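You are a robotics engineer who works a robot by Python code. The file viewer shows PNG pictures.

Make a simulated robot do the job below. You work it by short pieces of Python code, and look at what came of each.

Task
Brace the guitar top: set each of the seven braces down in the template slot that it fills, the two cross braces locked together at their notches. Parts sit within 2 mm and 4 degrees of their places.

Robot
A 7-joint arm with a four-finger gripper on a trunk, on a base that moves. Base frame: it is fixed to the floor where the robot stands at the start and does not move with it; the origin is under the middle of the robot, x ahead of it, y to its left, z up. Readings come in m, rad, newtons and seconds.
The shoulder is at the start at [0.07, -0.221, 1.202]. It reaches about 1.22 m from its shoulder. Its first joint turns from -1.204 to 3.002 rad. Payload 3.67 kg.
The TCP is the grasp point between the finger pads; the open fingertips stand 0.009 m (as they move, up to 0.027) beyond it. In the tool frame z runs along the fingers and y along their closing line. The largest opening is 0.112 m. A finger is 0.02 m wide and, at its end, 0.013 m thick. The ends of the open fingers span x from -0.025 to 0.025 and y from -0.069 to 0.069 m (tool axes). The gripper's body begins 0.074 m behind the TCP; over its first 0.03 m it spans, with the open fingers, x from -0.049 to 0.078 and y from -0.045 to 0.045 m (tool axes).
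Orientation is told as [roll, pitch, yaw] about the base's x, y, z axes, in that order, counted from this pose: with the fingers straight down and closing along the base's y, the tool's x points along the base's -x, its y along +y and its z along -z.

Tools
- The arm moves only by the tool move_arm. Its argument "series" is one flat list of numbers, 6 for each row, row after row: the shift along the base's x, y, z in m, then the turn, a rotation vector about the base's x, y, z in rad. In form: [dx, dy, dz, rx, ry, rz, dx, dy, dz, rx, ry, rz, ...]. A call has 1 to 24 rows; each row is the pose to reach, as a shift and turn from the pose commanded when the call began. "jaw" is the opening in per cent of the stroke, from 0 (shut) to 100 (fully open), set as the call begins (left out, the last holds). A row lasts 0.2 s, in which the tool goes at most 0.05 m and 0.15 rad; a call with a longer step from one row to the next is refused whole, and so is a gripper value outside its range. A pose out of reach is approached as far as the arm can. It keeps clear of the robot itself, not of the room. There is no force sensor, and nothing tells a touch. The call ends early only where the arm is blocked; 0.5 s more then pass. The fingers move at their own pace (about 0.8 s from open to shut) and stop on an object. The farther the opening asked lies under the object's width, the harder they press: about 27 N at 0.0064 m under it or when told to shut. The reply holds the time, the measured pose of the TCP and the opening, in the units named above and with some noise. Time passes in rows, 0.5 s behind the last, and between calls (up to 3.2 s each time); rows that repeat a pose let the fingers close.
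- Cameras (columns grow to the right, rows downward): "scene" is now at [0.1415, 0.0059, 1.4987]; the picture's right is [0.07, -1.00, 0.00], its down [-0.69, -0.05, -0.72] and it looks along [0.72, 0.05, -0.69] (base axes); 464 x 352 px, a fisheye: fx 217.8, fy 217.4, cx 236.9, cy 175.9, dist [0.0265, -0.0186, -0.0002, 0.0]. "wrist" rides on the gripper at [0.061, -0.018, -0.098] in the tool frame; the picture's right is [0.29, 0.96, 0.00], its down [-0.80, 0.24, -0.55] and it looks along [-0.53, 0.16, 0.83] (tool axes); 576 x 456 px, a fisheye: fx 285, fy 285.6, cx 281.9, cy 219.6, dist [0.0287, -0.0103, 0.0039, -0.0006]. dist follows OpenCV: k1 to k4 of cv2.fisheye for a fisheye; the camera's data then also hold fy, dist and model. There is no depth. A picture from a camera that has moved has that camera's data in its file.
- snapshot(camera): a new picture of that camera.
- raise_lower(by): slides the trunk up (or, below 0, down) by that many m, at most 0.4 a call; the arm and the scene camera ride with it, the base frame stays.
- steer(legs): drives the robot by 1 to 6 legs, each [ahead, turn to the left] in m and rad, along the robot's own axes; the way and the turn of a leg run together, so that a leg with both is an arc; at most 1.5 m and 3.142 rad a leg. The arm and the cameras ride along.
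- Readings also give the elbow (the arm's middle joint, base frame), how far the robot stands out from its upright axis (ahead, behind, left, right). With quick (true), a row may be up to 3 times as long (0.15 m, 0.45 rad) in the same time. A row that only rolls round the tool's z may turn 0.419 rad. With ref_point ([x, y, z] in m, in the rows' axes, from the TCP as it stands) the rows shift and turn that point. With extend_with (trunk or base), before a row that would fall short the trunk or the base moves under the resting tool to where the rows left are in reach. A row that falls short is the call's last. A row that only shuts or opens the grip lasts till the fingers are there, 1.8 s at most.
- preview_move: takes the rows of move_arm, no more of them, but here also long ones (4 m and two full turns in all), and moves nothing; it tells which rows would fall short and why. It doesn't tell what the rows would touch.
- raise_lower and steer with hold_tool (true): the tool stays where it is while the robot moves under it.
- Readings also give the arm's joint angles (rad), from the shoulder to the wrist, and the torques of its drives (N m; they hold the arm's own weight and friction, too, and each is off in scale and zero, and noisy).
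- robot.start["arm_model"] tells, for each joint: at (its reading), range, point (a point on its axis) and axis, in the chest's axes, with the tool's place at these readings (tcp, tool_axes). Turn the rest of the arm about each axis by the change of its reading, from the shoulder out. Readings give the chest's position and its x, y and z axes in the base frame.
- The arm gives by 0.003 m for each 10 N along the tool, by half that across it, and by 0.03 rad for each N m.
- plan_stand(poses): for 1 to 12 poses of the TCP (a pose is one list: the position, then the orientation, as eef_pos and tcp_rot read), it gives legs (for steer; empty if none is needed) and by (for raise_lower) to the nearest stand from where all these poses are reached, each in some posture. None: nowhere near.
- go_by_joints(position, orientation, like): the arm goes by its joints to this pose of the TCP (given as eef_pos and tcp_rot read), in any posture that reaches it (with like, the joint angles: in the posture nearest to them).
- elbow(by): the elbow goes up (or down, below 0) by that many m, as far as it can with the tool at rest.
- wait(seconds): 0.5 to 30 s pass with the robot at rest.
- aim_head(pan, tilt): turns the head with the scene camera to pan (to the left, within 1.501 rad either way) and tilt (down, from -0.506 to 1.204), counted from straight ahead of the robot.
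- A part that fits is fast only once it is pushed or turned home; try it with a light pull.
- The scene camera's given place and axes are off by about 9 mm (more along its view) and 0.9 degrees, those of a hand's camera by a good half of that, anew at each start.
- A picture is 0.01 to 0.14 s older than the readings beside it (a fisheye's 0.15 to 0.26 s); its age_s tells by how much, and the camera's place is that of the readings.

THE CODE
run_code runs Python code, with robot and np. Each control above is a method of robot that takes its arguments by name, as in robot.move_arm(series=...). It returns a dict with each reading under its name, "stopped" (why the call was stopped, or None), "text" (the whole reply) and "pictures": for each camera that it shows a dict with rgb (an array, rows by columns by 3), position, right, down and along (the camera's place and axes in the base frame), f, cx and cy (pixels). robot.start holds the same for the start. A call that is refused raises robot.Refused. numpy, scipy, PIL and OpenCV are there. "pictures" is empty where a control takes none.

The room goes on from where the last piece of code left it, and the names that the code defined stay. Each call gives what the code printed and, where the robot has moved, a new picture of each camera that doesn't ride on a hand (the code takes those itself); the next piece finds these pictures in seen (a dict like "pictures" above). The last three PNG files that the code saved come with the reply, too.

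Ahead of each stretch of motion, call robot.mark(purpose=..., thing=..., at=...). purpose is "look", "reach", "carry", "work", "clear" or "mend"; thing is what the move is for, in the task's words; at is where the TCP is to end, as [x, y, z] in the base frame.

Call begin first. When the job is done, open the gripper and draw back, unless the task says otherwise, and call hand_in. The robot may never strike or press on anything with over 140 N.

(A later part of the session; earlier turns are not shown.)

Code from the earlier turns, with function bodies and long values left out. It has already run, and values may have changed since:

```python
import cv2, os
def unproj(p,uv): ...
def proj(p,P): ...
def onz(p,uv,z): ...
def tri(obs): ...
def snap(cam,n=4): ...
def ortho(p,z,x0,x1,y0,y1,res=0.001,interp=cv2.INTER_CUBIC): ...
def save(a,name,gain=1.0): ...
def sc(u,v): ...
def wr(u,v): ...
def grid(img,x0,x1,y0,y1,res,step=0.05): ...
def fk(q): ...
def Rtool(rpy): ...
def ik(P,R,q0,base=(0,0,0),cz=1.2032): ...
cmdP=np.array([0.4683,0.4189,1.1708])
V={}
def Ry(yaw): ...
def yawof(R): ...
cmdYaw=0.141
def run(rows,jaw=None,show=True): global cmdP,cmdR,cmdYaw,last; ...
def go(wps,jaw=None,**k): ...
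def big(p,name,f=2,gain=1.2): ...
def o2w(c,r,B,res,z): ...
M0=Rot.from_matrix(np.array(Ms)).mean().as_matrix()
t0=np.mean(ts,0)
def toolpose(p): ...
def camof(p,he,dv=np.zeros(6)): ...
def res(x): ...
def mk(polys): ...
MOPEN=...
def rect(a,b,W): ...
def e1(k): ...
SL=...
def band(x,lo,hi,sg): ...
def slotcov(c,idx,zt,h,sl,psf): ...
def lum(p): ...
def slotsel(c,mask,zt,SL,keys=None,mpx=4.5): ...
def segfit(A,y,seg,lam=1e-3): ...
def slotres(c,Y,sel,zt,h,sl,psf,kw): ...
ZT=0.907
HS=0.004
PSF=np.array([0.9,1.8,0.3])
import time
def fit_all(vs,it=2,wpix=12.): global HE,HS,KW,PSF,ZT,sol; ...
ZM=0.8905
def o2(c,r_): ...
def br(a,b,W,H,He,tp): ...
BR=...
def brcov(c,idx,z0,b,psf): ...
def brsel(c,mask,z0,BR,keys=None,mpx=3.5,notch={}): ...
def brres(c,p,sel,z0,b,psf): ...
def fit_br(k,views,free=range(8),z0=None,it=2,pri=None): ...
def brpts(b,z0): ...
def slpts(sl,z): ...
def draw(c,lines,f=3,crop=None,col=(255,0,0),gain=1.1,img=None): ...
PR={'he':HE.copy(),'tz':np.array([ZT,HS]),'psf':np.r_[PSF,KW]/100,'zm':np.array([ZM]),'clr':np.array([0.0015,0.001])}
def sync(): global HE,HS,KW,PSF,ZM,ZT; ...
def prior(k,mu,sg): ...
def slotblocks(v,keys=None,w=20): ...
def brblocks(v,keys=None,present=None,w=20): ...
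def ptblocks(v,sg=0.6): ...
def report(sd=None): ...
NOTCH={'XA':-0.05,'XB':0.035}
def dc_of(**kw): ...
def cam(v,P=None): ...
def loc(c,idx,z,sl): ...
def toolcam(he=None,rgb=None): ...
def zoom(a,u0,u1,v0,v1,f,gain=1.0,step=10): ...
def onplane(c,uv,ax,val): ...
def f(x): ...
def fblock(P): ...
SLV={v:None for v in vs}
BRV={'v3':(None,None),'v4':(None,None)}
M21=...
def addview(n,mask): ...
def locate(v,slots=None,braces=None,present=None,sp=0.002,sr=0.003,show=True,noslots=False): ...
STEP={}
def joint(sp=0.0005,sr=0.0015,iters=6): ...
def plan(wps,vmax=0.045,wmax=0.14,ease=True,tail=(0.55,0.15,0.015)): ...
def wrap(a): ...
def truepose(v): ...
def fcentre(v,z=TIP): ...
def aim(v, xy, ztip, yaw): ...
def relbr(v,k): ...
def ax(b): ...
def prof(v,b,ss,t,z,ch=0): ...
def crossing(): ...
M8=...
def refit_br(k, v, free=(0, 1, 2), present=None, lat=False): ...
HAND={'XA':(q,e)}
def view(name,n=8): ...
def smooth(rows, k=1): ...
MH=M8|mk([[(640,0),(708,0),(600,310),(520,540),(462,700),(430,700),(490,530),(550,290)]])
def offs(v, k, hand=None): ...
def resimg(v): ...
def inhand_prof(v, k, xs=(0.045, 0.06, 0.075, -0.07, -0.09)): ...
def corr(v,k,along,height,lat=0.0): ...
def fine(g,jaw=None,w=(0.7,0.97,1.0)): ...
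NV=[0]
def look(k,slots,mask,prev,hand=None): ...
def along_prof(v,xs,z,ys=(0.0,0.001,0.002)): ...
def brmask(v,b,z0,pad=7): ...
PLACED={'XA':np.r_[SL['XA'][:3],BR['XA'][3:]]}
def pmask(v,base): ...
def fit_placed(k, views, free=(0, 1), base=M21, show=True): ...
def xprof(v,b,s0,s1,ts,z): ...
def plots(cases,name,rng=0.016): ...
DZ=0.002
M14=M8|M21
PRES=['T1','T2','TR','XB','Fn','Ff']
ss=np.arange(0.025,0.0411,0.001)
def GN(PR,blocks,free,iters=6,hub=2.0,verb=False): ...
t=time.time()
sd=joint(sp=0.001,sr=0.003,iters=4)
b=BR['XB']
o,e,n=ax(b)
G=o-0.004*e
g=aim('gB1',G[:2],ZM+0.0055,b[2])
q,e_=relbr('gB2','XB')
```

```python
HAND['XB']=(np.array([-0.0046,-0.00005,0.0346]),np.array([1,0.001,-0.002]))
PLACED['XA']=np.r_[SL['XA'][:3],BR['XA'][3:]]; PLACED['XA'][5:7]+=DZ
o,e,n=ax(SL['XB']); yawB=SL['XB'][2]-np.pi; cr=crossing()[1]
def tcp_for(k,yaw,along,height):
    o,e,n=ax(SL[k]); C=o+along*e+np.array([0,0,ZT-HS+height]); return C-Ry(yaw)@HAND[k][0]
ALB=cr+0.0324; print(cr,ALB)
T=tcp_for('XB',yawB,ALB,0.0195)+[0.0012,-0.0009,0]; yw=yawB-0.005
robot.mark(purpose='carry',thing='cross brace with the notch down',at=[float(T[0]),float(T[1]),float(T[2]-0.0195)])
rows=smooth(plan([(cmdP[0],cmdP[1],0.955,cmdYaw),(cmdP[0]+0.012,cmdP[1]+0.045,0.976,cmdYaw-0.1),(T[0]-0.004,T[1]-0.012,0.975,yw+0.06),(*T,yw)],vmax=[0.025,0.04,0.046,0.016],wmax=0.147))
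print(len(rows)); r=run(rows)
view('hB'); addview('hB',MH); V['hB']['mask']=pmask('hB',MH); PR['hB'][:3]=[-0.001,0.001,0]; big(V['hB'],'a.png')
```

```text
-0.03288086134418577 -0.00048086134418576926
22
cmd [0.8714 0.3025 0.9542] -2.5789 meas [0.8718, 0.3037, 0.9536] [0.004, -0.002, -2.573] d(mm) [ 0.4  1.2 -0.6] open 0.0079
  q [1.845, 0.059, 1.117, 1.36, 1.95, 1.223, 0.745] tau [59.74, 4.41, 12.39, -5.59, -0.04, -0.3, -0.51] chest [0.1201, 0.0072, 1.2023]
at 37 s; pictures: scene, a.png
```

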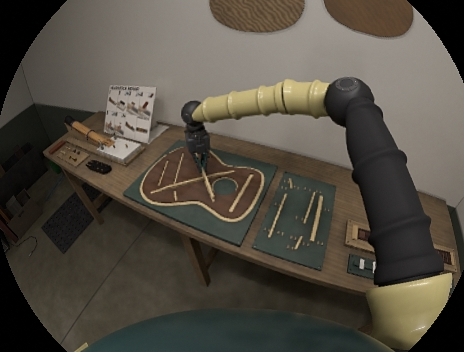

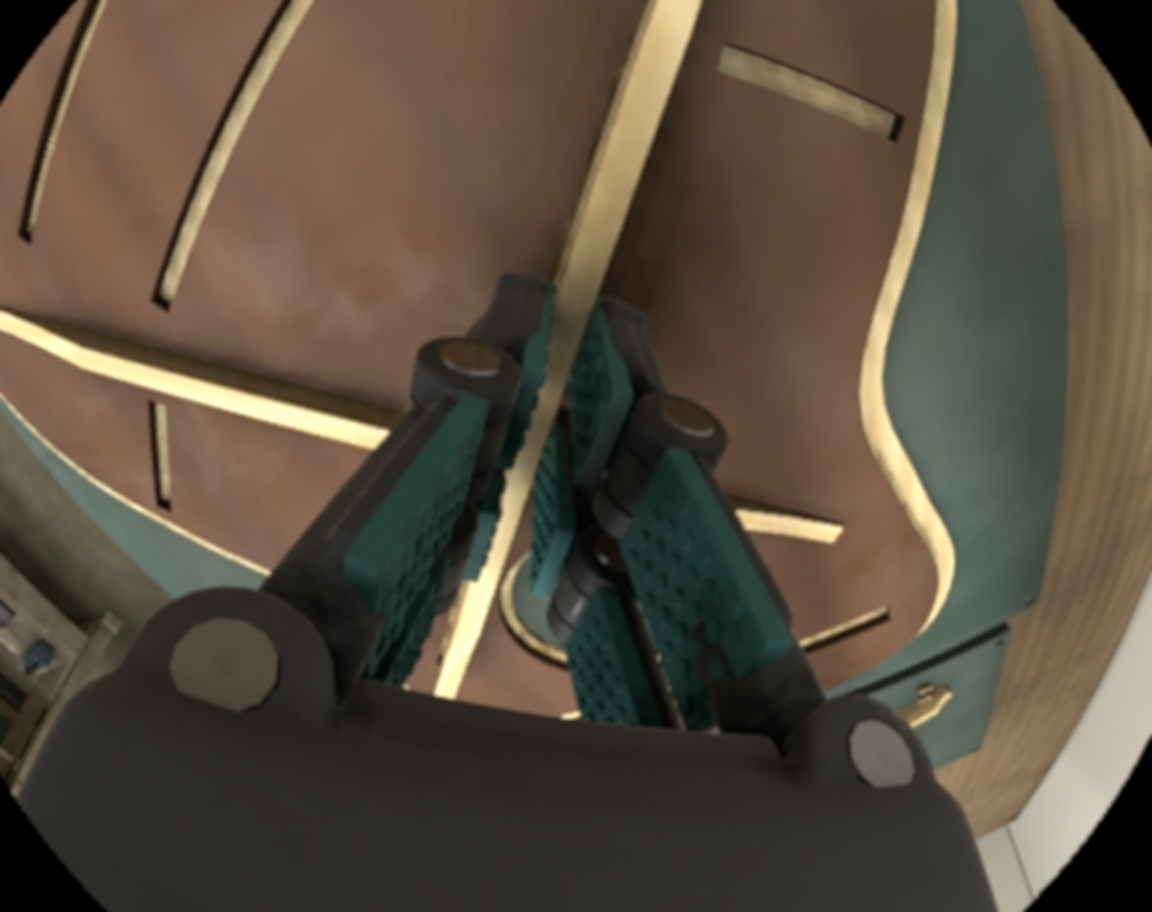

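```python
SB=['T1','T2','F1','F2','TR']; SLV['hB']=SB
locate('hB',SB,sr=0.01); offs('hB','XB')
def joint_t(views=None,iters=3):
    # template only: slots and the views that see them
    bl=[]
    for v in (views or SLV):
        if v in ('v4','g1c'): continue
        bl+=slotblocks(v,SLV[v])
        if v in STEP: bl+=[((lambda P,v=v:(P[v]+100*P['lag'+v][0]*STEP[v])/np.array([.001]*3+[.003,.003,.003])),[v],False)]
        else: bl+=[prior(v,np.zeros(6),[.001]*3+[.003]*3)]
    for k in SL: bl.append(prior('s'+k,SL[k],[.001,.001,.01,.001,.001]))
    bl.append(prior('tz',PR['tz'],[.0003,.0003]))
    c,sd=GN(PR,bl,[k for k in PR if k not in('clr','in','he','psf') and any(k in b[1] for b in bl)],iters=iters); sync()
    print('ZT',np.round(PR['tz'],5))
    for k in SL: print(' slot',k,np.round(SL[k][:2],4),round(np.rad2deg(SL[k][2]),2),np.round(SL[k][3:]*1000,2))
joint_t(); print(crossing(),PR['hB']); offs('hB','XB'); print(inhand_prof('hB','XB'))
PLACED['XA'][:3]=SL['XA'][:3]
b=fit_placed('XA',['hB','c1'],base={'hB':MH,'c1':M21})
im=draw(cam('hB'),[l for k in SL for l in slpts(SL[k],ZT)],2,col=(0,255,255)); save(draw(cam('hB'),brpts(b,ZT),2,img=im),'a.png')
```

```text
hB dv [-0.58  0.44  1.75  1.95 -3.43  0.06] sd [0.06 0.04 0.04 0.29 0.5  0.28] cost 1226
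XB along 0.85 lat -0.04 above floor 20.68 mm; yaw -0.0 pitch 3.9 roll -4.2 mrad
ZT [0.90478 0.00502]
 slot XA [0.814  0.3228] -57.5 [343.12   8.75]
 slot XB [0.8669 0.3014] 32.52 [315.29   8.91]
 slot T1 [0.8914 0.4184] 12.07 [205.86   7.87]
 slot T2 [0.8464 0.4745] 11.41 [162.49   7.84]
 slot F1 [0.7335 0.3679] 27.78 [51.2   7.74]
 slot F2 [0.9714 0.3145] -52.81 [53.4   7.69]
 slot TR [0.805  0.1276] -12.57 [208.11  13.72]
[ 0.04654622 -0.03307083] [-0.00053424  0.00030969  0.00149453  0.00281075 -0.00498557  0.00031364]
XB along 0.63 lat -0.21 above floor 20.72 mm; yaw 0.3 pitch 5.7 roll -4.3 mrad
[[45.0, -5.34, 4.35], [60.0, -5.37, 4.35], [75.0, -5.33, 4.33], [-70.0, -6.32, 4.27], [-90.0, -3.96, 4.29]]
XA lat 0.02 mm, top above template 11.41 mm (brace 17.1), yaw -1.7 mrad, along 1.57
at 37 s; pictures: a.png
```

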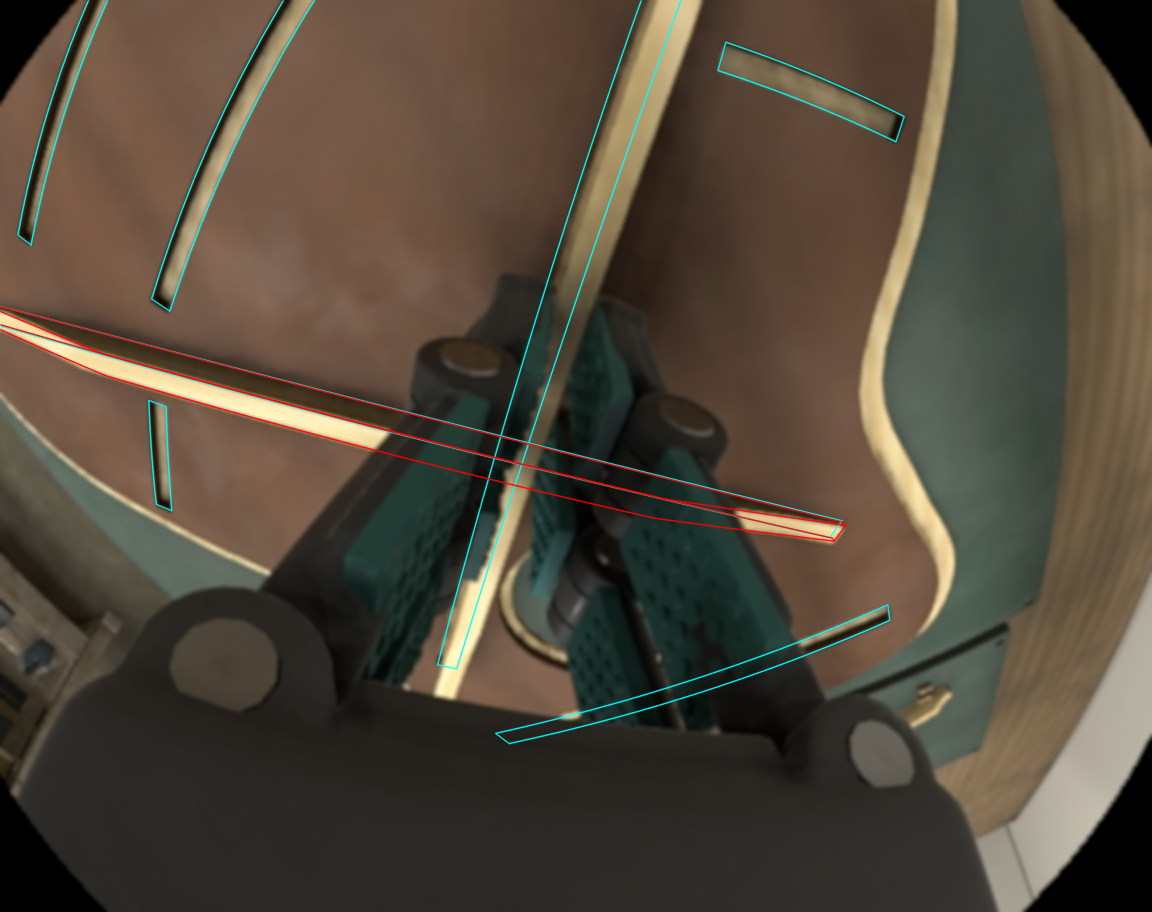

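```python
def inhand_prof(v,k,xs=(0.045,0.06,0.075,-0.07,-0.09)):
    c=toolcam(rgb=V[v]['rgb']); q,e_=HAND[k]; b=BR[k]; out=[]
    for x in xs:
        X=x+np.linspace(-0.002,0.002,9); ys=np.arange(-b[4]/2-0.005,b[4]/2+0.005,0.0001)
        hh=DZ+np.minimum(b[5],b[6]+(b[5]-b[6])/b[7]*(b[3]/2-np.abs(X-q[0])))
        P=np.stack(np.broadcast_arrays(X[:,None],ys[None,:],(q[2]+e_[2]*X-hh)[:,None]),-1)
        uv=proj(c,P).astype(np.float32); pr=cv2.remap(V[v]['rgb'][...,0].copy(),uv[...,0],uv[...,1],cv2.INTER_CUBIC).mean(0)
        g=np.gradient(cv2.GaussianBlur(pr[None],(0,0),2)[0]); 
        def pk(g):
            i=np.argmax(g); w=np.clip(g-0.5*g[i],0,None)*(np.abs(np.arange(len(g))-i)<12); return (w@ys)/w.sum()
        out.append((x,pk(g*(ys<0)),pk(-g*(ys>0))))
    return np.round(np.array(out)*1000,2).tolist()
print(inhand_prof('gB3','XB'),inhand_prof('hB','XB'))
def look(k,slots,mask,prev,hand=None):
    NV[0]+=1; v='w%d'%NV[0]; view(v); addview(v,mask); PR[v]=PR[prev].copy(); V[v]['mask']=pmask(v,mask); locate(v,slots,sr=0.006); f=offs(v,k,hand)
    print('   ends lat',np.round((f[1]+np.array([-1,1])*f[3]*SL[k][3]/2)*1000,2),'ends height',np.round((f[2]+np.array([-1,1])*f[4]*SL[k][3]/2)*1000,2)); return v
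g=corr('hB','XB',-0.00045,0.0165,lat=0.00005)
fine(g,w=(0.8,1.0,1.0)); v=look('XB',SB,MH,'hB')
```

```text
[[45.0, -4.02, 4.07], [60.0, -3.98, 4.1], [75.0, -4.0, 4.02], [-70.0, -4.13, 4.05], [-90.0, -4.32, 4.03]] [[45.0, -5.5, 4.05], [60.0, -5.5, 4.03], [75.0, -5.43, 4.0], [-70.0, -6.48, 4.0], [-90.0, -4.29, 3.98]]
XB along 0.63 lat -0.21 above floor 20.72 mm; yaw 0.3 pitch 5.7 roll -4.3 mrad
cmd [0.8704 0.3021 0.9499] -2.5793 meas [0.8709, 0.302, 0.9506] [0.004, -0.002, -2.573] d(mm) [ 0.5 -0.1  0.7] open 0.0079
  q [1.841, 0.059, 1.114, 1.361, 1.948, 1.22, 0.747] tau [59.42, 3.24, 12.73, -5.19, 0.1, -0.36, -0.6] chest [0.1202, 0.0073, 1.2023]
w5 dv [-1.46  1.32  1.31  2.48 -5.59  0.95] sd [0.05 0.04 0.04 0.29 0.48 0.27] cost 1106
XB along -1.28 lat 0.17 above floor 17.53 mm; yaw 1.0 pitch 6.1 roll -4.9 mrad
   ends lat [0.01 0.32] ends height [16.58 18.49]
at 38 s; pictures: scene
```

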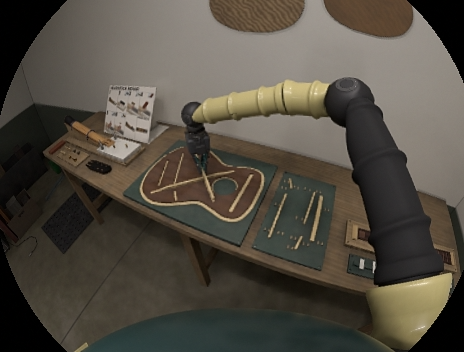

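```python
g=corr(v,'XB',-0.0006,0.0093,lat=0.0001); g[3]=cmdYaw
fine(g,w=(0.5,0.95,1.0)); v=look('XB',SB,MH,v)
```

```text
XB along -1.28 lat 0.17 above floor 17.53 mm; yaw 1.0 pitch 6.1 roll -4.9 mrad
cmd [0.871  0.3024 0.9417] -2.5793 meas [0.8708, 0.3032, 0.9425] [0.004, -0.002, -2.573] d(mm) [-0.2  0.8  0.8] open 0.0079
  q [1.833, 0.056, 1.11, 1.358, 1.943, 1.213, 0.747] tau [59.91, 3.51, 13.07, -4.66, -0.04, -0.28, -0.42] chest [0.1202, 0.0072, 1.2023]
w6 dv [-0.44  0.77  2.49  1.82 -5.25  0.81] sd [0.05 0.04 0.04 0.32 0.47 0.29] cost 983
XB along -0.17 lat 0.21 above floor 10.62 mm; yaw 0.8 pitch 5.4 roll -5.3 mrad
   ends lat [0.08 0.34] ends height [ 9.77 11.47]
at 39 s; pictures: scene
```

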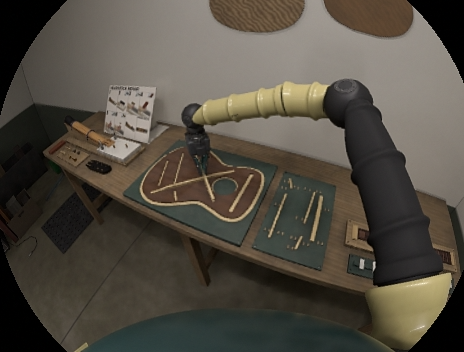

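```python
o,e,n=ax(SL['XB'])
g=np.r_[cmdP-0.00015*e-0.0001*n-np.array([0,0,0.0075]),cmdYaw]
fine(g,w=(0.3,0.7,1.0)); v=look('XB',SB,MH,v)
```

```text
cmd [0.8709 0.3023 0.9342] -2.5793 meas [0.8707, 0.3021, 0.9349] [0.004, -0.002, -2.575] d(mm) [-0.2 -0.2  0.7] open 0.0079
  q [1.824, 0.054, 1.103, 1.36, 1.936, 1.204, 0.75] tau [59.37, 4.13, 12.55, -4.78, -0.01, -0.41, -0.47] chest [0.1202, 0.0074, 1.2023]
w7 dv [-0.59  1.5  -0.05  1.97 -5.15  2.  ] sd [0.04 0.04 0.04 0.35 0.42 0.28] cost 1015
XB along -0.59 lat 0.04 above floor 0.48 mm; yaw 0.0 pitch 5.4 roll -5.1 mrad
   ends lat [0.04 0.05] ends height [-0.37  1.33]
at 40 s; pictures: scene
```

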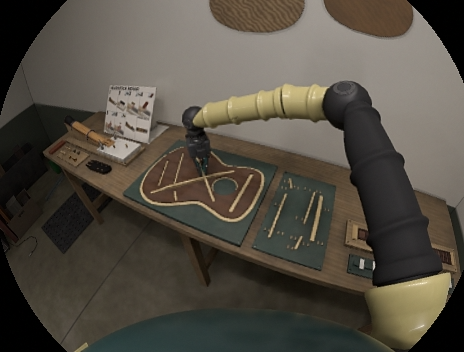

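```python
robot.mark(purpose='work',thing='cross brace with the notch down',at=[float(x) for x in cmdP])
g=np.r_[cmdP-np.array([0,0,0.005]),cmdYaw]
fine(g,w=(0.6,1.0)); v=look('XB',SB,MH,v); print(inhand_prof(v,'XB')); big(V[v],'a.png')
```

```text
cmd [0.8709 0.3023 0.9292] -2.5793 meas [0.8708, 0.3021, 0.9347] [0.004, -0.001, -2.575] d(mm) [-0.1 -0.2  5.5] open 0.0079
  q [1.824, 0.054, 1.103, 1.358, 1.934, 1.203, 0.75] tau [51.68, 2.13, 9.18, -0.67, 0.44, -0.16, -0.34] chest [0.1197, 0.0071, 1.2025]
w8 dv [-0.53  1.51 -0.1   2.35 -5.2   1.94] sd [0.05 0.05 0.04 0.36 0.44 0.29] cost 951
XB along -0.39 lat -0.03 above floor 0.22 mm; yaw -0.0 pitch 6.7 roll -4.8 mrad
   ends lat [-0.02 -0.03] ends height [-0.83  1.27]
[[45.0, -4.03, 4.09], [60.0, -4.04, 4.08], [75.0, -4.04, 4.08], [-70.0, -4.38, 3.83], [-90.0, -4.42, 3.89]]
at 41 s; pictures: scene, a.png
```

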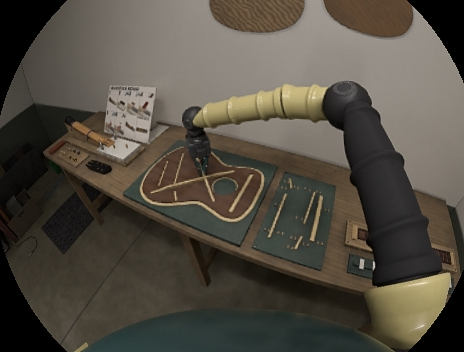

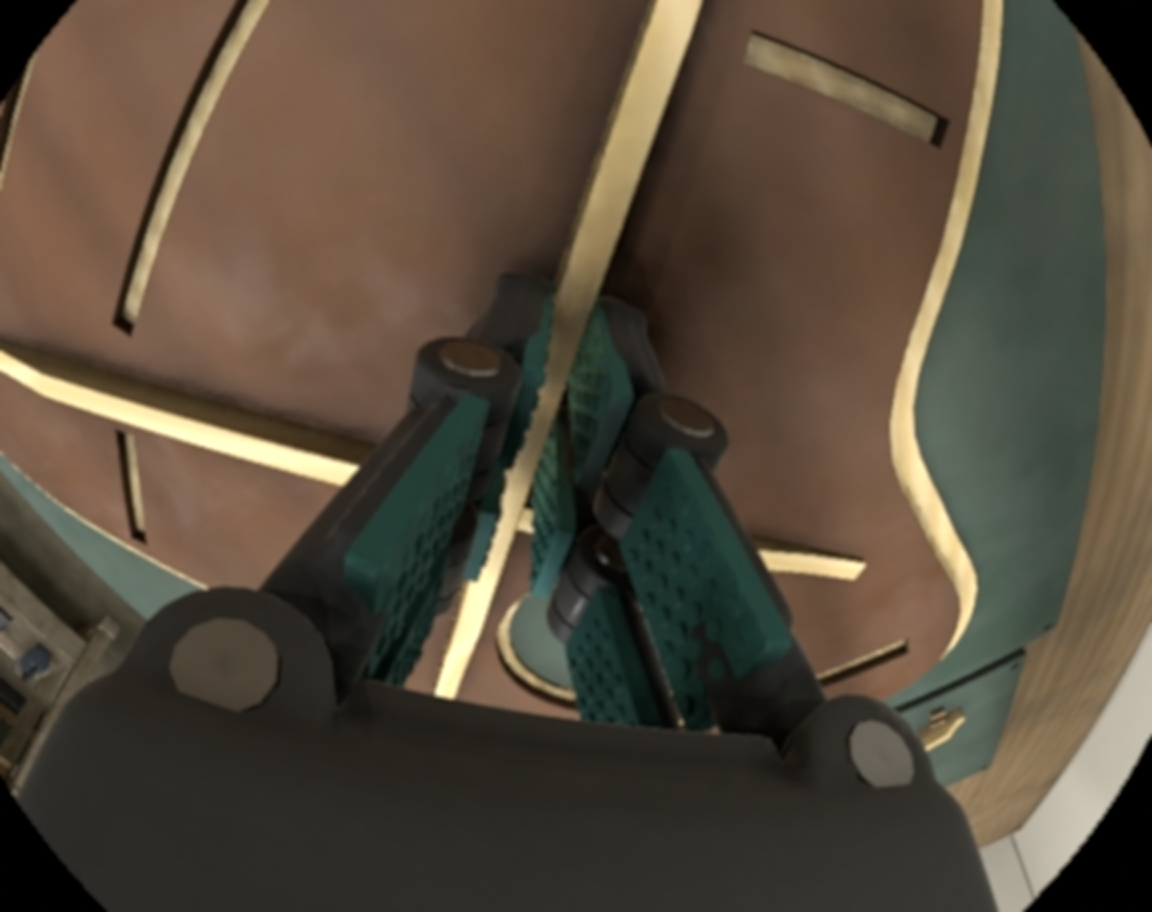

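```python
PLACED['XB']=np.r_[SL['XB'][:3],BR['XB'][3:]]; PLACED['XB'][5:7]+=DZ
robot.mark(purpose='clear',thing='cross brace with the notch down',at=[0.85,0.15,0.99])
run([np.r_[cmdP+[0,0,0.005],cmdYaw]])
a=np.r_[cmdP,cmdYaw]
rows=[a,a+[0,0,0.008,0],a+[0,0,0.028,0],a+[-0.002,-0.02,0.048,-0.05],a+[-0.008,-0.06,0.056,-0.17],a+[-0.014,-0.105,0.056,-0.3],a+[-0.018,-0.14,0.056,-0.4],a+[-0.02,-0.151,0.056,-0.43],a+[-0.02,-0.152,0.056,-0.433]]
run(rows,jaw=21)
view('c2'); addview('c2',M21); V['c2']['mask']=pmask('c2',M21); big(V['c2'],'a.png')
def sprof(v,b,s0,s1,z,t=np.linspace(-0.002,0.002,5)):
    ss=np.arange(s0,s1,0.0005); return np.round(prof(v,b,ss,t,z)).astype(int)
for k in SL: PR['s'+k]=SL[k]
locate('c1',SLV['c1'],sr=0.01)
L=SL['TR'][3]/2
for v in ('c1','v3','v1','h1'): print(v,'near',sprof(v,SL['TR'],-L-0.004,-L+0.006,ZT))
for v in ('c1','v3','v2','hB'): print(v,'far',sprof(v,SL['TR'],L-0.006,L+0.004,ZT))
```

```text
cmd [0.8709 0.3023 0.9342] -2.5793 meas [0.8703, 0.3033, 0.9344] [0.004, -0.002, -2.573] d(mm) [-0.6  1.   0.2] open 0.0079
  q [1.826, 0.056, 1.103, 1.361, 1.936, 1.204, 0.752] tau [58.81, 3.63, 12.5, -3.9, 0.12, -0.34, -0.37] chest [0.1203, 0.0073, 1.2022]
cmd [0.8509 0.1503 0.9902] -3.0123 meas [0.8508, 0.1491, 0.9909] [-0.001, 0.002, -3.011] d(mm) [-0.1 -1.2  0.7] open 0.0233
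  q [1.991, 0.326, 1.03, 1.684, 1.953, 1.161, 1.178] tau [54.82, -0.88, 13.5, -4.78, 0.12, -0.21, -0.48] chest [0.1203, 0.0069, 1.2023]
c1 dv [-1.14  0.39 -0.72 -1.18 -0.98  3.3 ] sd [0.06 0.06 0.03 0.32 0.34 0.16] cost 1512
c1 near [115 115 112 105  96  91  95 103 109 116 126 138 148 158 165 169 175 178
 181 182 180]
v3 near [ 33  33  33  34  35  39  49  65  86 107 125 140 152 161 167 173 178 183
 188 193 197]
v1 near [100 101 102 104 108 111 115 119 121 124 126 128 131 135 139 142 146 148
 151 153 154]
h1 near [115 115 112 104  90  72  56  45  42  44  49  53  58  61  63  66  68  70
  72  72  73]
c1 far [123 110  95  80  67  56  50  47  49  53  59  65  71  78  84  88  92  95
  97  98  98]
v3 far [172 171 169 167 165 162 158 149 132 109  88  76  78  86  94  98  99  99
  99  99  99]
v2 far [145 141 137 132 125 116 106  96  87  81  79  80  83  89  95 101 105 108
 110 111 111]
hB far [ 70  70  67  66  64  63  61  61  63  64  69  75  83  92 101 108 112 115
 115 115 114]
at 44 s; pictures: scene, a.png
```

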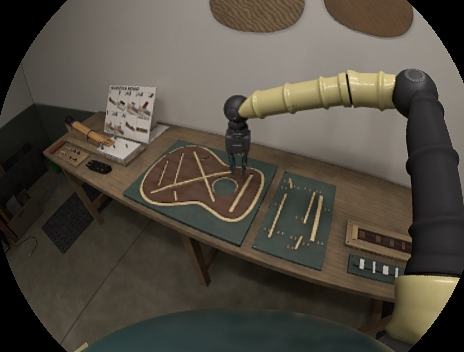

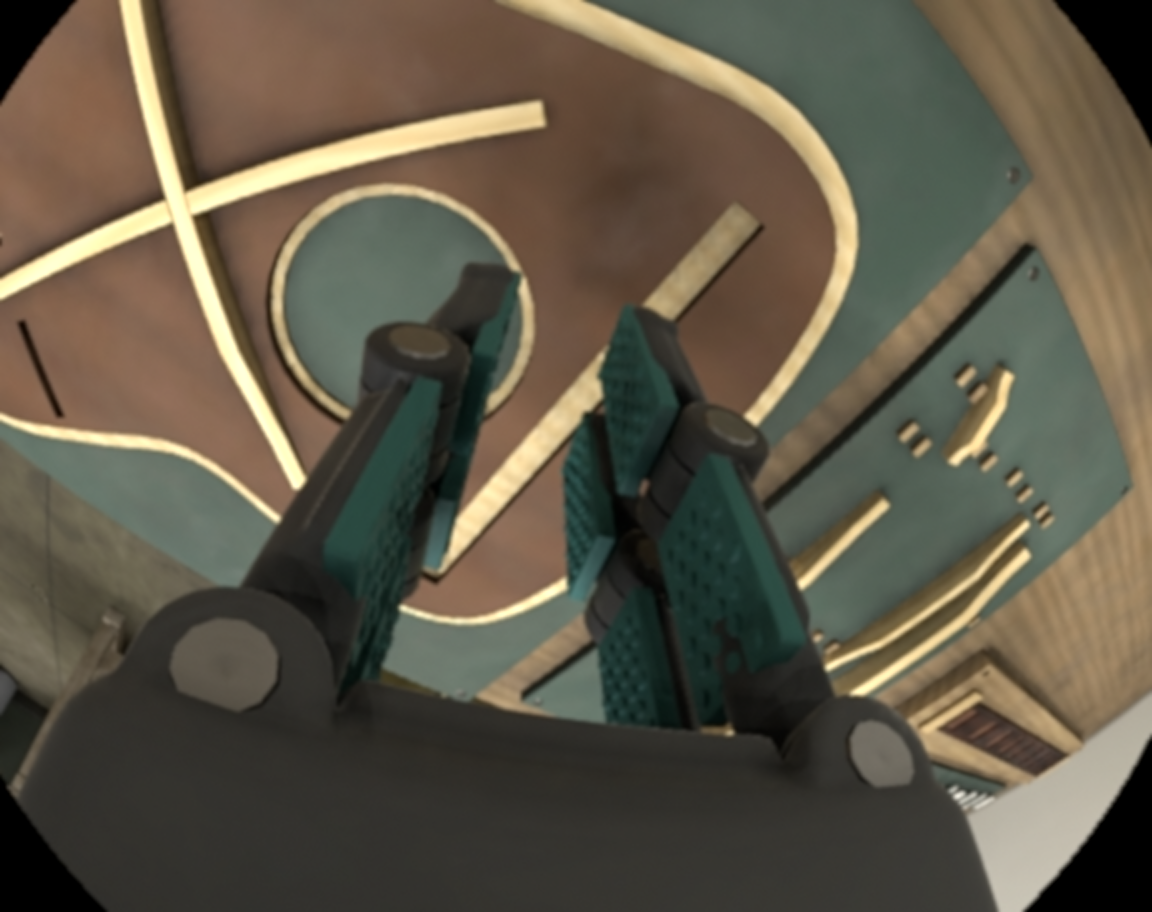

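```python
def slotres(c,Y,sel,zt,h,sl,psf,kw):
    idx,seg=sel
    s,ks,gs,t,kt,gt=loc(c,idx,zt,sl);L=sl[3]/2;W=sl[4]/2
    op=0;fl=0
    for w,sg in ((1+psf[2],psf[0]),(-psf[2],psf[1])):
        op=op+w*band(s,-L,L,sg*gs)*band(t,-W,W,sg*gt)
        fl=fl+w*band(s,np.maximum(-L,-L+h*ks),np.minimum(L,L+h*ks),sg*gs)*band(t,np.maximum(-W,-W+h*kt),np.minimum(W,W+h*kt),sg*gt)
    sf=s-h*ks; tf=t-h*kt
    sp=lambda x:np.logaddexp(0,x/0.0005)*0.0005
    ao=(1-AOP[0]*np.exp(-sp(L-np.abs(sf))/AOP[2]))*(1-AOP[1]*(np.exp(-sp(W-tf)/AOP[2])+np.exp(-sp(W+tf)/AOP[2])))
    return segfit(np.stack([1-op+kw*(op-fl),fl*ao],1),Y[idx],seg)
AOP=np.array([0.2,0.2,0.003])
V['v3']['mask']=MOPEN|mk([[(280,225),(322,225),(328,280),(290,280)]])
SLV['c2']=['TR','F1']
PR['c2'][:]=0; 
def slotblocks(v,keys=None,w=20):
    sel=slotsel(cam(v),V[v]['mask'],ZT,SL,keys)
    def f(P,k):
        global AOP
        AOP=P['ao']*[100,100,1]
        return slotres(cam(v,P),V[v]['Y'],sel[k],P['tz'][0],P['tz'][1],P['s'+k],P['psf'][:3]*100,P['psf'][3]*100)/w
    return [((lambda P,k=k:f(P,k)),['he',v,'tz','psf','ao','s'+k],True) for k in sel]
PR['ao']=np.array([0.002,0.002,0.003])
b=SL['TR'].copy(); o,e,n=ax(b); b[:2]-=0.00085*e[:2]; b[3]+=0.0025; PR['sTR']=b; sync()
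def joint_t(views=None,iters=3,fix=('clr','in','he')):
    bl=[]
    for v in (views or SLV):
        if v in ('v4','g1c','c2'): continue
        bl+=slotblocks(v,SLV[v])
        if v in STEP: bl+=[((lambda P,v=v:(P[v]+100*P['lag'+v][0]*STEP[v])/np.array([.001]*3+[.003,.003,.003])),[v],False)]
        else: bl+=[prior(v,np.zeros(6),[.001]*3+[.003]*3)]
    for k in SL: bl.append(prior('s'+k,SL[k],[.002,.002,.01,.002,.002]))
    bl+=[prior('tz',PR['tz'],[.0003,.001]),prior('ao',[.002,.002,.003],[.002,.002,.001]),prior('psf',PR['psf'],[.002,.005,.002,.002])]
    c,sd=GN(PR,bl,[k for k in PR if k not in fix and any(k in b[1] for b in bl)],iters=iters); sync()
    print('cost',c,'ZT',np.round(PR['tz'],5),PR['ao'],PR['psf']*100)
    for k in SL: print(' slot',k,np.round(SL[k][:2],4),round(np.rad2deg(SL[k][2]),2),np.round(SL[k][3:]*1000,2))
PSFB=PSF.copy()
SLV['w4']=SLV['h1']; SLV['w8']=SB
joint_t(iters=4); joint_t(iters=4); print(crossing())
for v in SLV: print(v,np.round(PR[v]*1000,1))
offs('w4','XA'); offs('w8','XB')
save(cv2.resize(np.vstack([np.hstack([resimg('c1')[:340],resimg('hB')[:340]]),np.hstack([resimg('h1')[:340],resimg('v1')[:340]])]),None,fx=1.35,fy=1.35,interpolation=cv2.INTER_CUBIC),'a.png')
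```

```text
cost 8880.431709821432 ZT [0.90479 0.00495] [0.00330774 0.00210741 0.00332693] [ 0.98166224  3.76462965 -0.08492731  0.28920244]
 slot XA [0.814  0.3233] -57.59 [344.86   9.27]
 slot XB [0.8669 0.3011] 32.48 [315.61   9.01]
 slot T1 [0.8914 0.4179] 11.97 [206.56   8.02]
 slot T2 [0.8467 0.4741] 11.28 [163.29   7.88]
 slot F1 [0.7336 0.3676] 27.71 [53.21  7.94]
 slot F2 [0.9712 0.3144] -52.84 [54.18  7.82]
 slot TR [0.8047 0.1278] -12.57 [209.64  14.05]
cost 8983.181051760937 ZT [0.90477 0.00496] [0.00335226 0.00211507 0.00333848] [ 0.98063922  3.70488872 -0.08393225  0.29039148]
 slot XA [0.814  0.3235] -57.59 [345.41   9.27]
 slot XB [0.867  0.3011] 32.47 [315.75   9.02]
 slot T1 [0.8915 0.4179] 11.96 [206.66   8.03]
 slot T2 [0.8467 0.4741] 11.27 [163.38   7.88]
 slot F1 [0.7336 0.3676] 27.7 [53.29  7.95]
 slot F2 [0.9713 0.3144] -52.83 [54.23  7.83]
 slot TR [0.8047 0.1277] -12.57 [209.73  14.06]
[ 0.04735346 -0.03274792]
v1 [-0.1 -0.1  1.   3.6  2.3  2.4]
v2 [-0.7 -0.6 -0.1  1.6 -2.6  6.1]
v3 [ 0.1  0.4 -0.5  6.7  1.1  4.6]
v4 [ 0.3 -0.5 -1.   8.4  1.5  0.2]
g1c [ 1.1  0.7 -0.7  3.5  1.3  0.1]
h1 [ 1.   0.9 -0.  -1.1 -1.4 -3.4]
c1 [-0.8  0.4 -0.9 -1.8  0.3  2.3]
hB [-0.3 -0.   1.4  3.  -2.7  0.3]
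c2 [0. 0. 0. 0. 0. 0.]
w4 [-1.6  0.3  0.4  0.7 -1.5  5.8]
w8 [-0.3  1.1 -0.2  2.9 -2.8  2. ]
XA along 1.62 lat -0.22 above floor 1.79 mm; yaw -0.4 pitch 1.2 roll 2.7 mrad
XB along -0.33 lat -0.19 above floor 0.11 mm; yaw 0.8 pitch 5.0 roll -3.0 mrad
at 44 s; pictures: a.png
```

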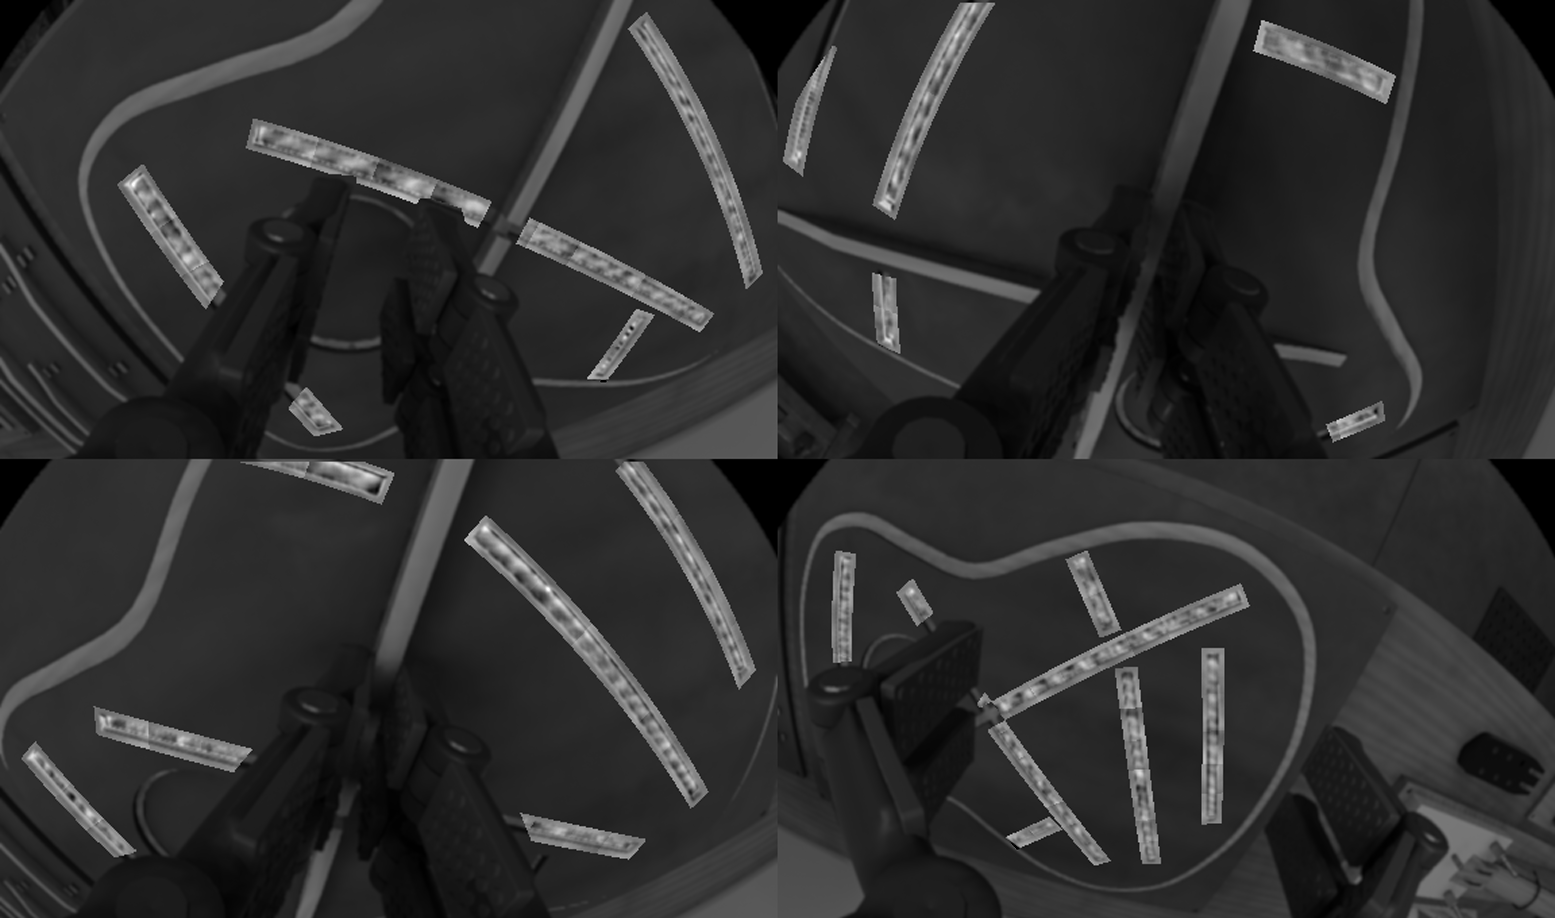

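```python
def rectview(v,b,s0,z,half=0.014,res=0.0001,marks=True):
    o,e,n=ax(b); ss=np.arange(half,-half,-res)+s0; ts=np.arange(half,-half,-res)
    P=o+ss[:,None,None]*e+ts[None,:,None]*n+np.array([0,0,z]); uv=proj(cam(v),P).astype(np.float32)
    im=np.ascontiguousarray(np.clip(cv2.remap(V[v]['rgb'],uv[...,0],uv[...,1],cv2.INTER_CUBIC)*1.15,0,255).astype(np.uint8))
    if marks:
        f=lambda s,t:(int(round((half-t)/res)),int(round((half+s0-s)/res)))
        cv2.rectangle(im,f(b[3]/2,b[4]/2),f(-b[3]/2,-b[4]/2),(0,255,255),1)
    cv2.putText(im,v,(4,14),0,0.5,(255,255,0),1); return im
def placedblocks(v,keys,base,w=20):
    out=[]
    for k in keys:
        m=base.copy()
        for j in PLACED:
            if j!=k: m|=brmask(v,PLACED[j],ZT-0.003)
        b=PR['p'+k]; sel=brsel(cam(v),m,ZT,{k:b},notch={'XA':0.047,'XB':-0.0327}).get(k)
        if sel is not None: out.append(((lambda P,k=k,sel=sel:brres(cam(v,P),V[v],sel,ZT,P['p'+k],PSFB)/w),[v,'p'+k],True))
    return out
def setplaced(k,bk=None):
    b=np.r_[SL[k][:3],BR[bk or k][3:]]; b[5:7]+=DZ; PLACED[k]=b; p=b.copy(); p[5:7]-=HS; PR['p'+k]=p
setplaced('XA');setplaced('XB'); PR['pXA'][3]=0.344
def locate2(v,slots,placed,base,sp=0.002,sr=0.005,w=30):
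    for rep in range(2):
        V[v]['mask']=pmask(v,base)
        bl=[prior(v,np.zeros(6),[sp]*3+[sr]*3)]+(slotblocks(v,slots) if slots else [])+placedblocks(v,placed,base,w)
        c,sd=GN(PR,bl,[v],iters=10); sync()
    print(v,'dv',np.round(PR[v]*1000,2),'sd',np.round(sd[v]*1000,2),'cost',round(c))
locate2('c2',['TR','F1'],['XA','XB'],M21)
L=SL['TR'][3]/2
save(np.vstack([np.hstack([rectview(v,SL['TR'],-L,ZT) for v in ('c1','h1','v1','v3','c2')]),np.hstack([rectview(v,SL['TR'],L,ZT) for v in ('c1','hB','v2','v3','c2')])]),'a.png')
L=BR['TR'][3]/2
save(np.vstack([np.hstack([rectview(v,BR['TR'],s,ZM+BR['TR'][6]) for v in ('v3','v4','g1c','gB1','gB2')]) for s in (-L,L)]),'b.png')
```

```text
c2 dv [-0.06  2.79  0.74 -4.36  0.22  4.28] sd [0.05 0.09 0.05 0.71 0.53 0.21] cost 888
at 44 s; pictures: a.png, b.png
```

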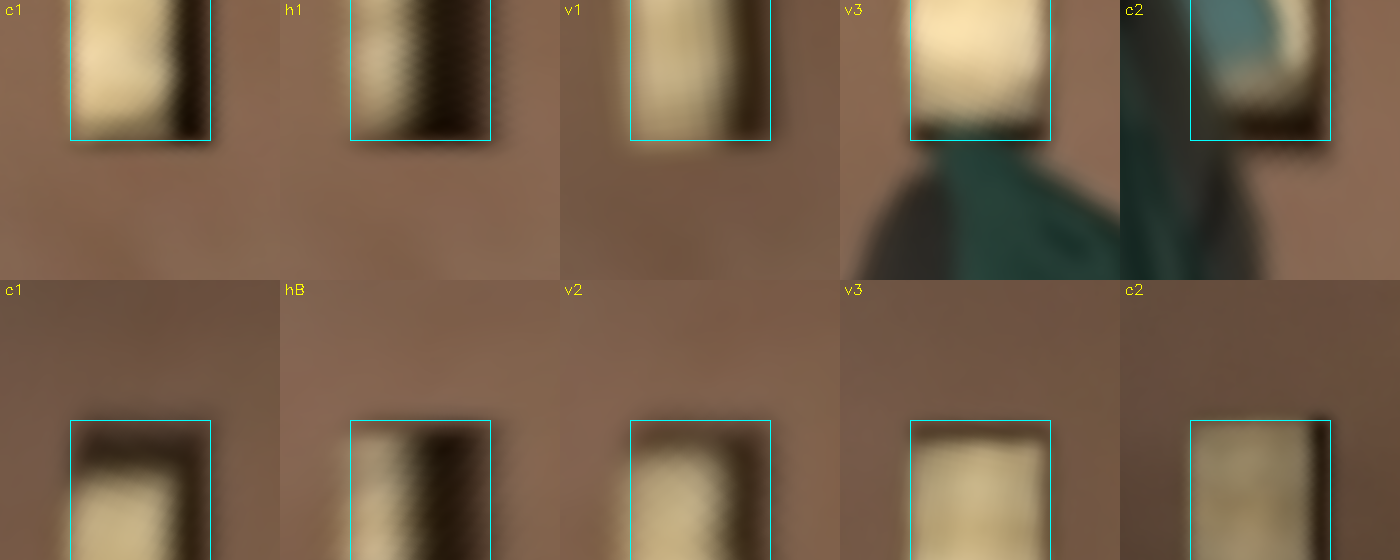

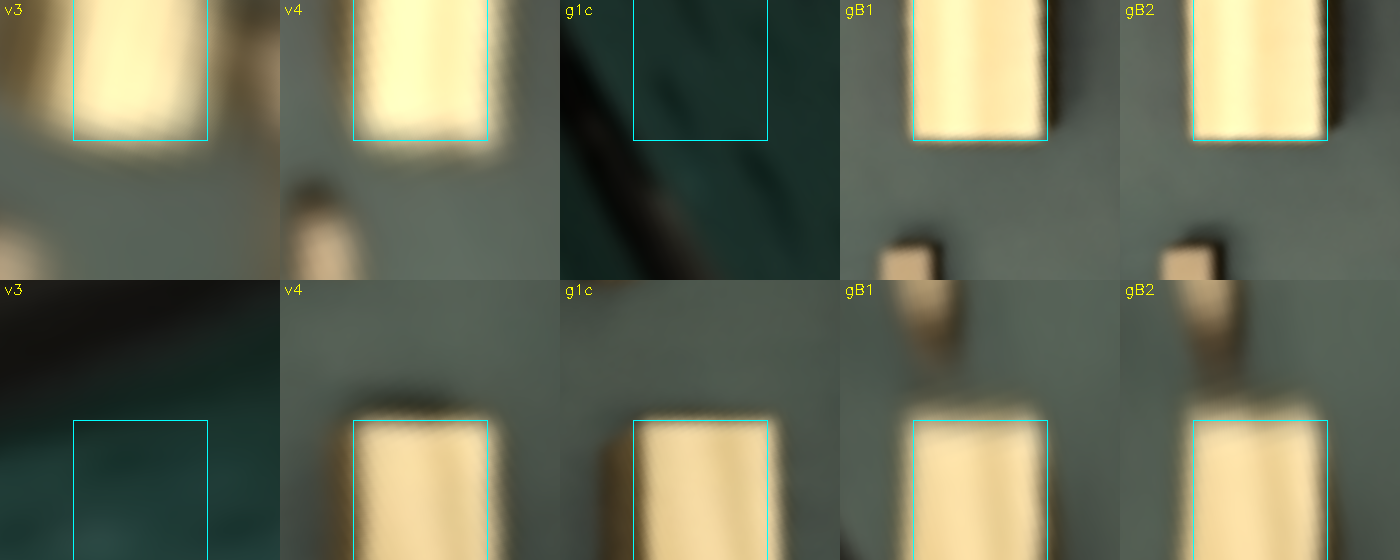

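```python
PRES=['T1','T2','TR','Fn','Ff']
def brblocks(v,keys=None,present=None,w=20):
    sel=brsel(cam(v),V[v]['mask'],ZM,{k:BR[k] for k in (present or BR)},keys,notch=NOTCH)
    return [((lambda P,k=k:brres(cam(v,P),V[v],sel[k],P['zm'][0],P['b'+k],PSFB)/w),['he',v,'zm','b'+k],True) for k in sel]
b=BR['TR']; o,e,n=ax(b); G=o+0.028*e; yw=b[2]-np.pi
robot.mark(purpose='reach',thing='wide brace',at=[float(G[0]),float(G[1]),float(ZM+0.032)])
rows=smooth(plan([(G[0]+0.008,G[1]+0.03,0.968,yw+0.03),(G[0],G[1]-0.001,ZM+0.052,yw-0.003)],vmax=[0.047,0.025]))
r=run(rows)
view('gR1'); addview('gR1',M21)
locate('gR1',braces=PRES,present=PRES,noslots=True,sr=0.005); relbr('gR1','TR')
save(draw(cam('gR1'),[l for k in PRES for l in brpts(BR[k],ZM)],2),'a.png')
```

```text
cmd [ 0.7664 -0.1609  0.942 ] -3.3588 meas [0.7655, -0.1629, 0.9425] [0.005, -0.003, 2.927] d(mm) [-0.9 -2.   0.5] open 0.0233
  q [2.178, 0.897, 0.737, 2.133, 1.728, 1.108, 1.396] tau [41.18, -13.98, 12.73, -1.55, 0.12, -0.31, -0.42] chest [0.1199, 0.0077, 1.2018]
gR1 dv [ 1.26  1.37 -1.85  7.03  0.44  0.01] sd [0.04 0.03 0.07 0.56 0.36 0.2 ] cost 3075
TR bottom centre in tool (mm) [-28.47  -1.4   50.8 ] dir y,z (mrad) [-0.3 -4.9]
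at 46 s; pictures: scene, a.png
```

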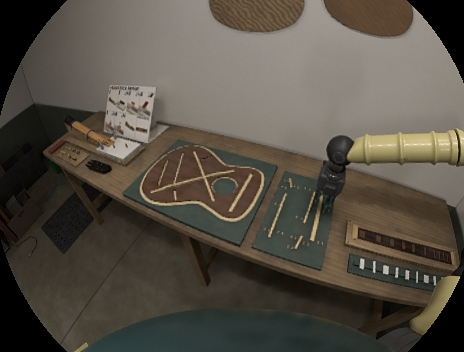

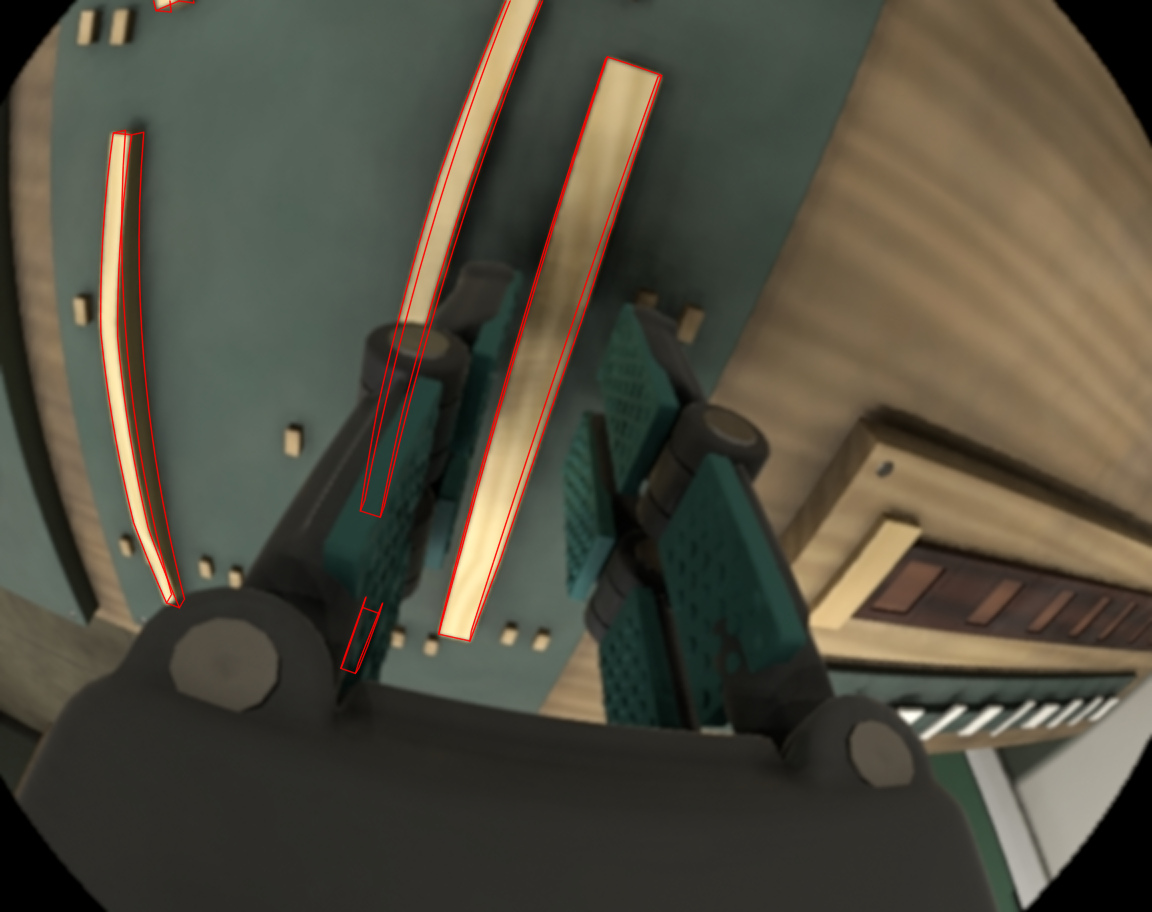

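```python
PR['fg'][2]=0.0
M13=M8|M21
def end_tool(v,k,x0,z):
    # tool x of a bright-to-dark end of the held brace near x0, on the plane z
    c=toolcam(); xs=np.arange(x0-0.004,x0+0.004,0.0001); W=BR[k][4]/2-0.002
    P=np.stack(np.broadcast_arrays(xs[:,None],np.linspace(-W,W,9)[None,:],z),-1); uv=proj(c,P).astype(np.float32)
    pr=cv2.remap(V[v]['rgb'][...,1].copy(),uv[...,0],uv[...,1],cv2.INTER_CUBIC).mean(1)
    g=-np.sign(x0)*np.gradient(cv2.GaussianBlur(pr[None],(0,0),2)[0]); w=np.clip(g-0.5*g.max(),0,None); return (w@xs)/w.sum()
def descend_close(k,v1,s,pres,tag,mask=M21,tol=0.0016):
    b=BR[k]; o,e,n=ax(b); G=o+s*e
    g=aim(v1,G[:2],ZM+0.0055,b[2]+np.pi); go([g],vmax=0.014)
    v2=tag+'2'; view(v2); addview(v2,mask); PR[v2]=PR[v1].copy(); locate(v2,braces=pres,present=pres,noslots=True,sr=0.004); q,e_=relbr(v2,k)
    save(draw(cam(v2),[l for j in pres for l in brpts(BR[j],ZM)],2),'a.png')
    if abs(q[1])<tol and 0.0305<q[2]<0.0345:
        run([np.r_[cmdP,cmdYaw]],jaw=0); v3=tag+'3'; view(v3); addview(v3,M13); big(V[v3],'b.png')
        HAND[k]=(np.array([q[0],0,q[2]+DZ]),np.array([1,0,e_[2]]))
        ze=q[2]-b[6]; L=b[3]/2
        print('ends before',[round(end_tool(v2,k,q[0]+sg*L,ze+e_[2]*sg*L)*1000,2) for sg in (1,-1)],'after',[round(end_tool(v3,k,q[0]+sg*L,ze+e_[2]*sg*L)*1000,2) for sg in (1,-1)])
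    else: print('NOT CLOSED')
descend_close('TR','gR1',0.028,PRES,'gR')
print(inhand_prof('gR3','TR',(0.04,0.055,0.07,-0.06,-0.08,-0.1,-0.12)))
```

```text
cmd [ 0.7661 -0.1594  0.9238] -3.3585 meas [0.7663, -0.1614, 0.9241] [0.005, -0.001, 2.927] d(mm) [ 0.2 -2.   0.3] open 0.0233
  q [2.147, 0.892, 0.738, 2.129, 1.7, 1.091, 1.412] tau [40.24, -12.13, 11.48, -0.61, 0.1, -0.37, -0.56] chest [0.1208, 0.0071, 1.2001]
gR2 dv [ 0.55  2.62 -1.15  4.89  2.01  0.49] sd [0.03 0.02 0.05 0.46 0.33 0.18] cost 3759
TR bottom centre in tool (mm) [-28.1    1.19  33.08] dir y,z (mrad) [ 0.2 -4. ]
cmd [ 0.7661 -0.1594  0.9238] -3.3585 meas [0.7665, -0.1617, 0.9239] [0.005, -0.003, 2.93] d(mm) [ 0.4 -2.3  0.1] open 0.0136
  q [2.147, 0.892, 0.738, 2.128, 1.7, 1.091, 1.41] tau [41.19, -12.96, 11.55, -0.36, -0.1, -0.34, -0.47] chest [0.1207, 0.0075, 1.2002]
ends before [np.float64(77.18), np.float64(-134.21)] after [np.float64(76.89), np.float64(-134.22)]
[[40.0, -6.77, 6.32], [55.0, -6.78, 6.25], [70.0, -6.73, 6.39], [-60.0, -5.33, 6.43], [-80.0, -6.8, 6.47], [-100.0, -6.92, 6.15], [-120.0, -6.85, 6.36]]
at 48 s; pictures: scene, a.png, b.png
```

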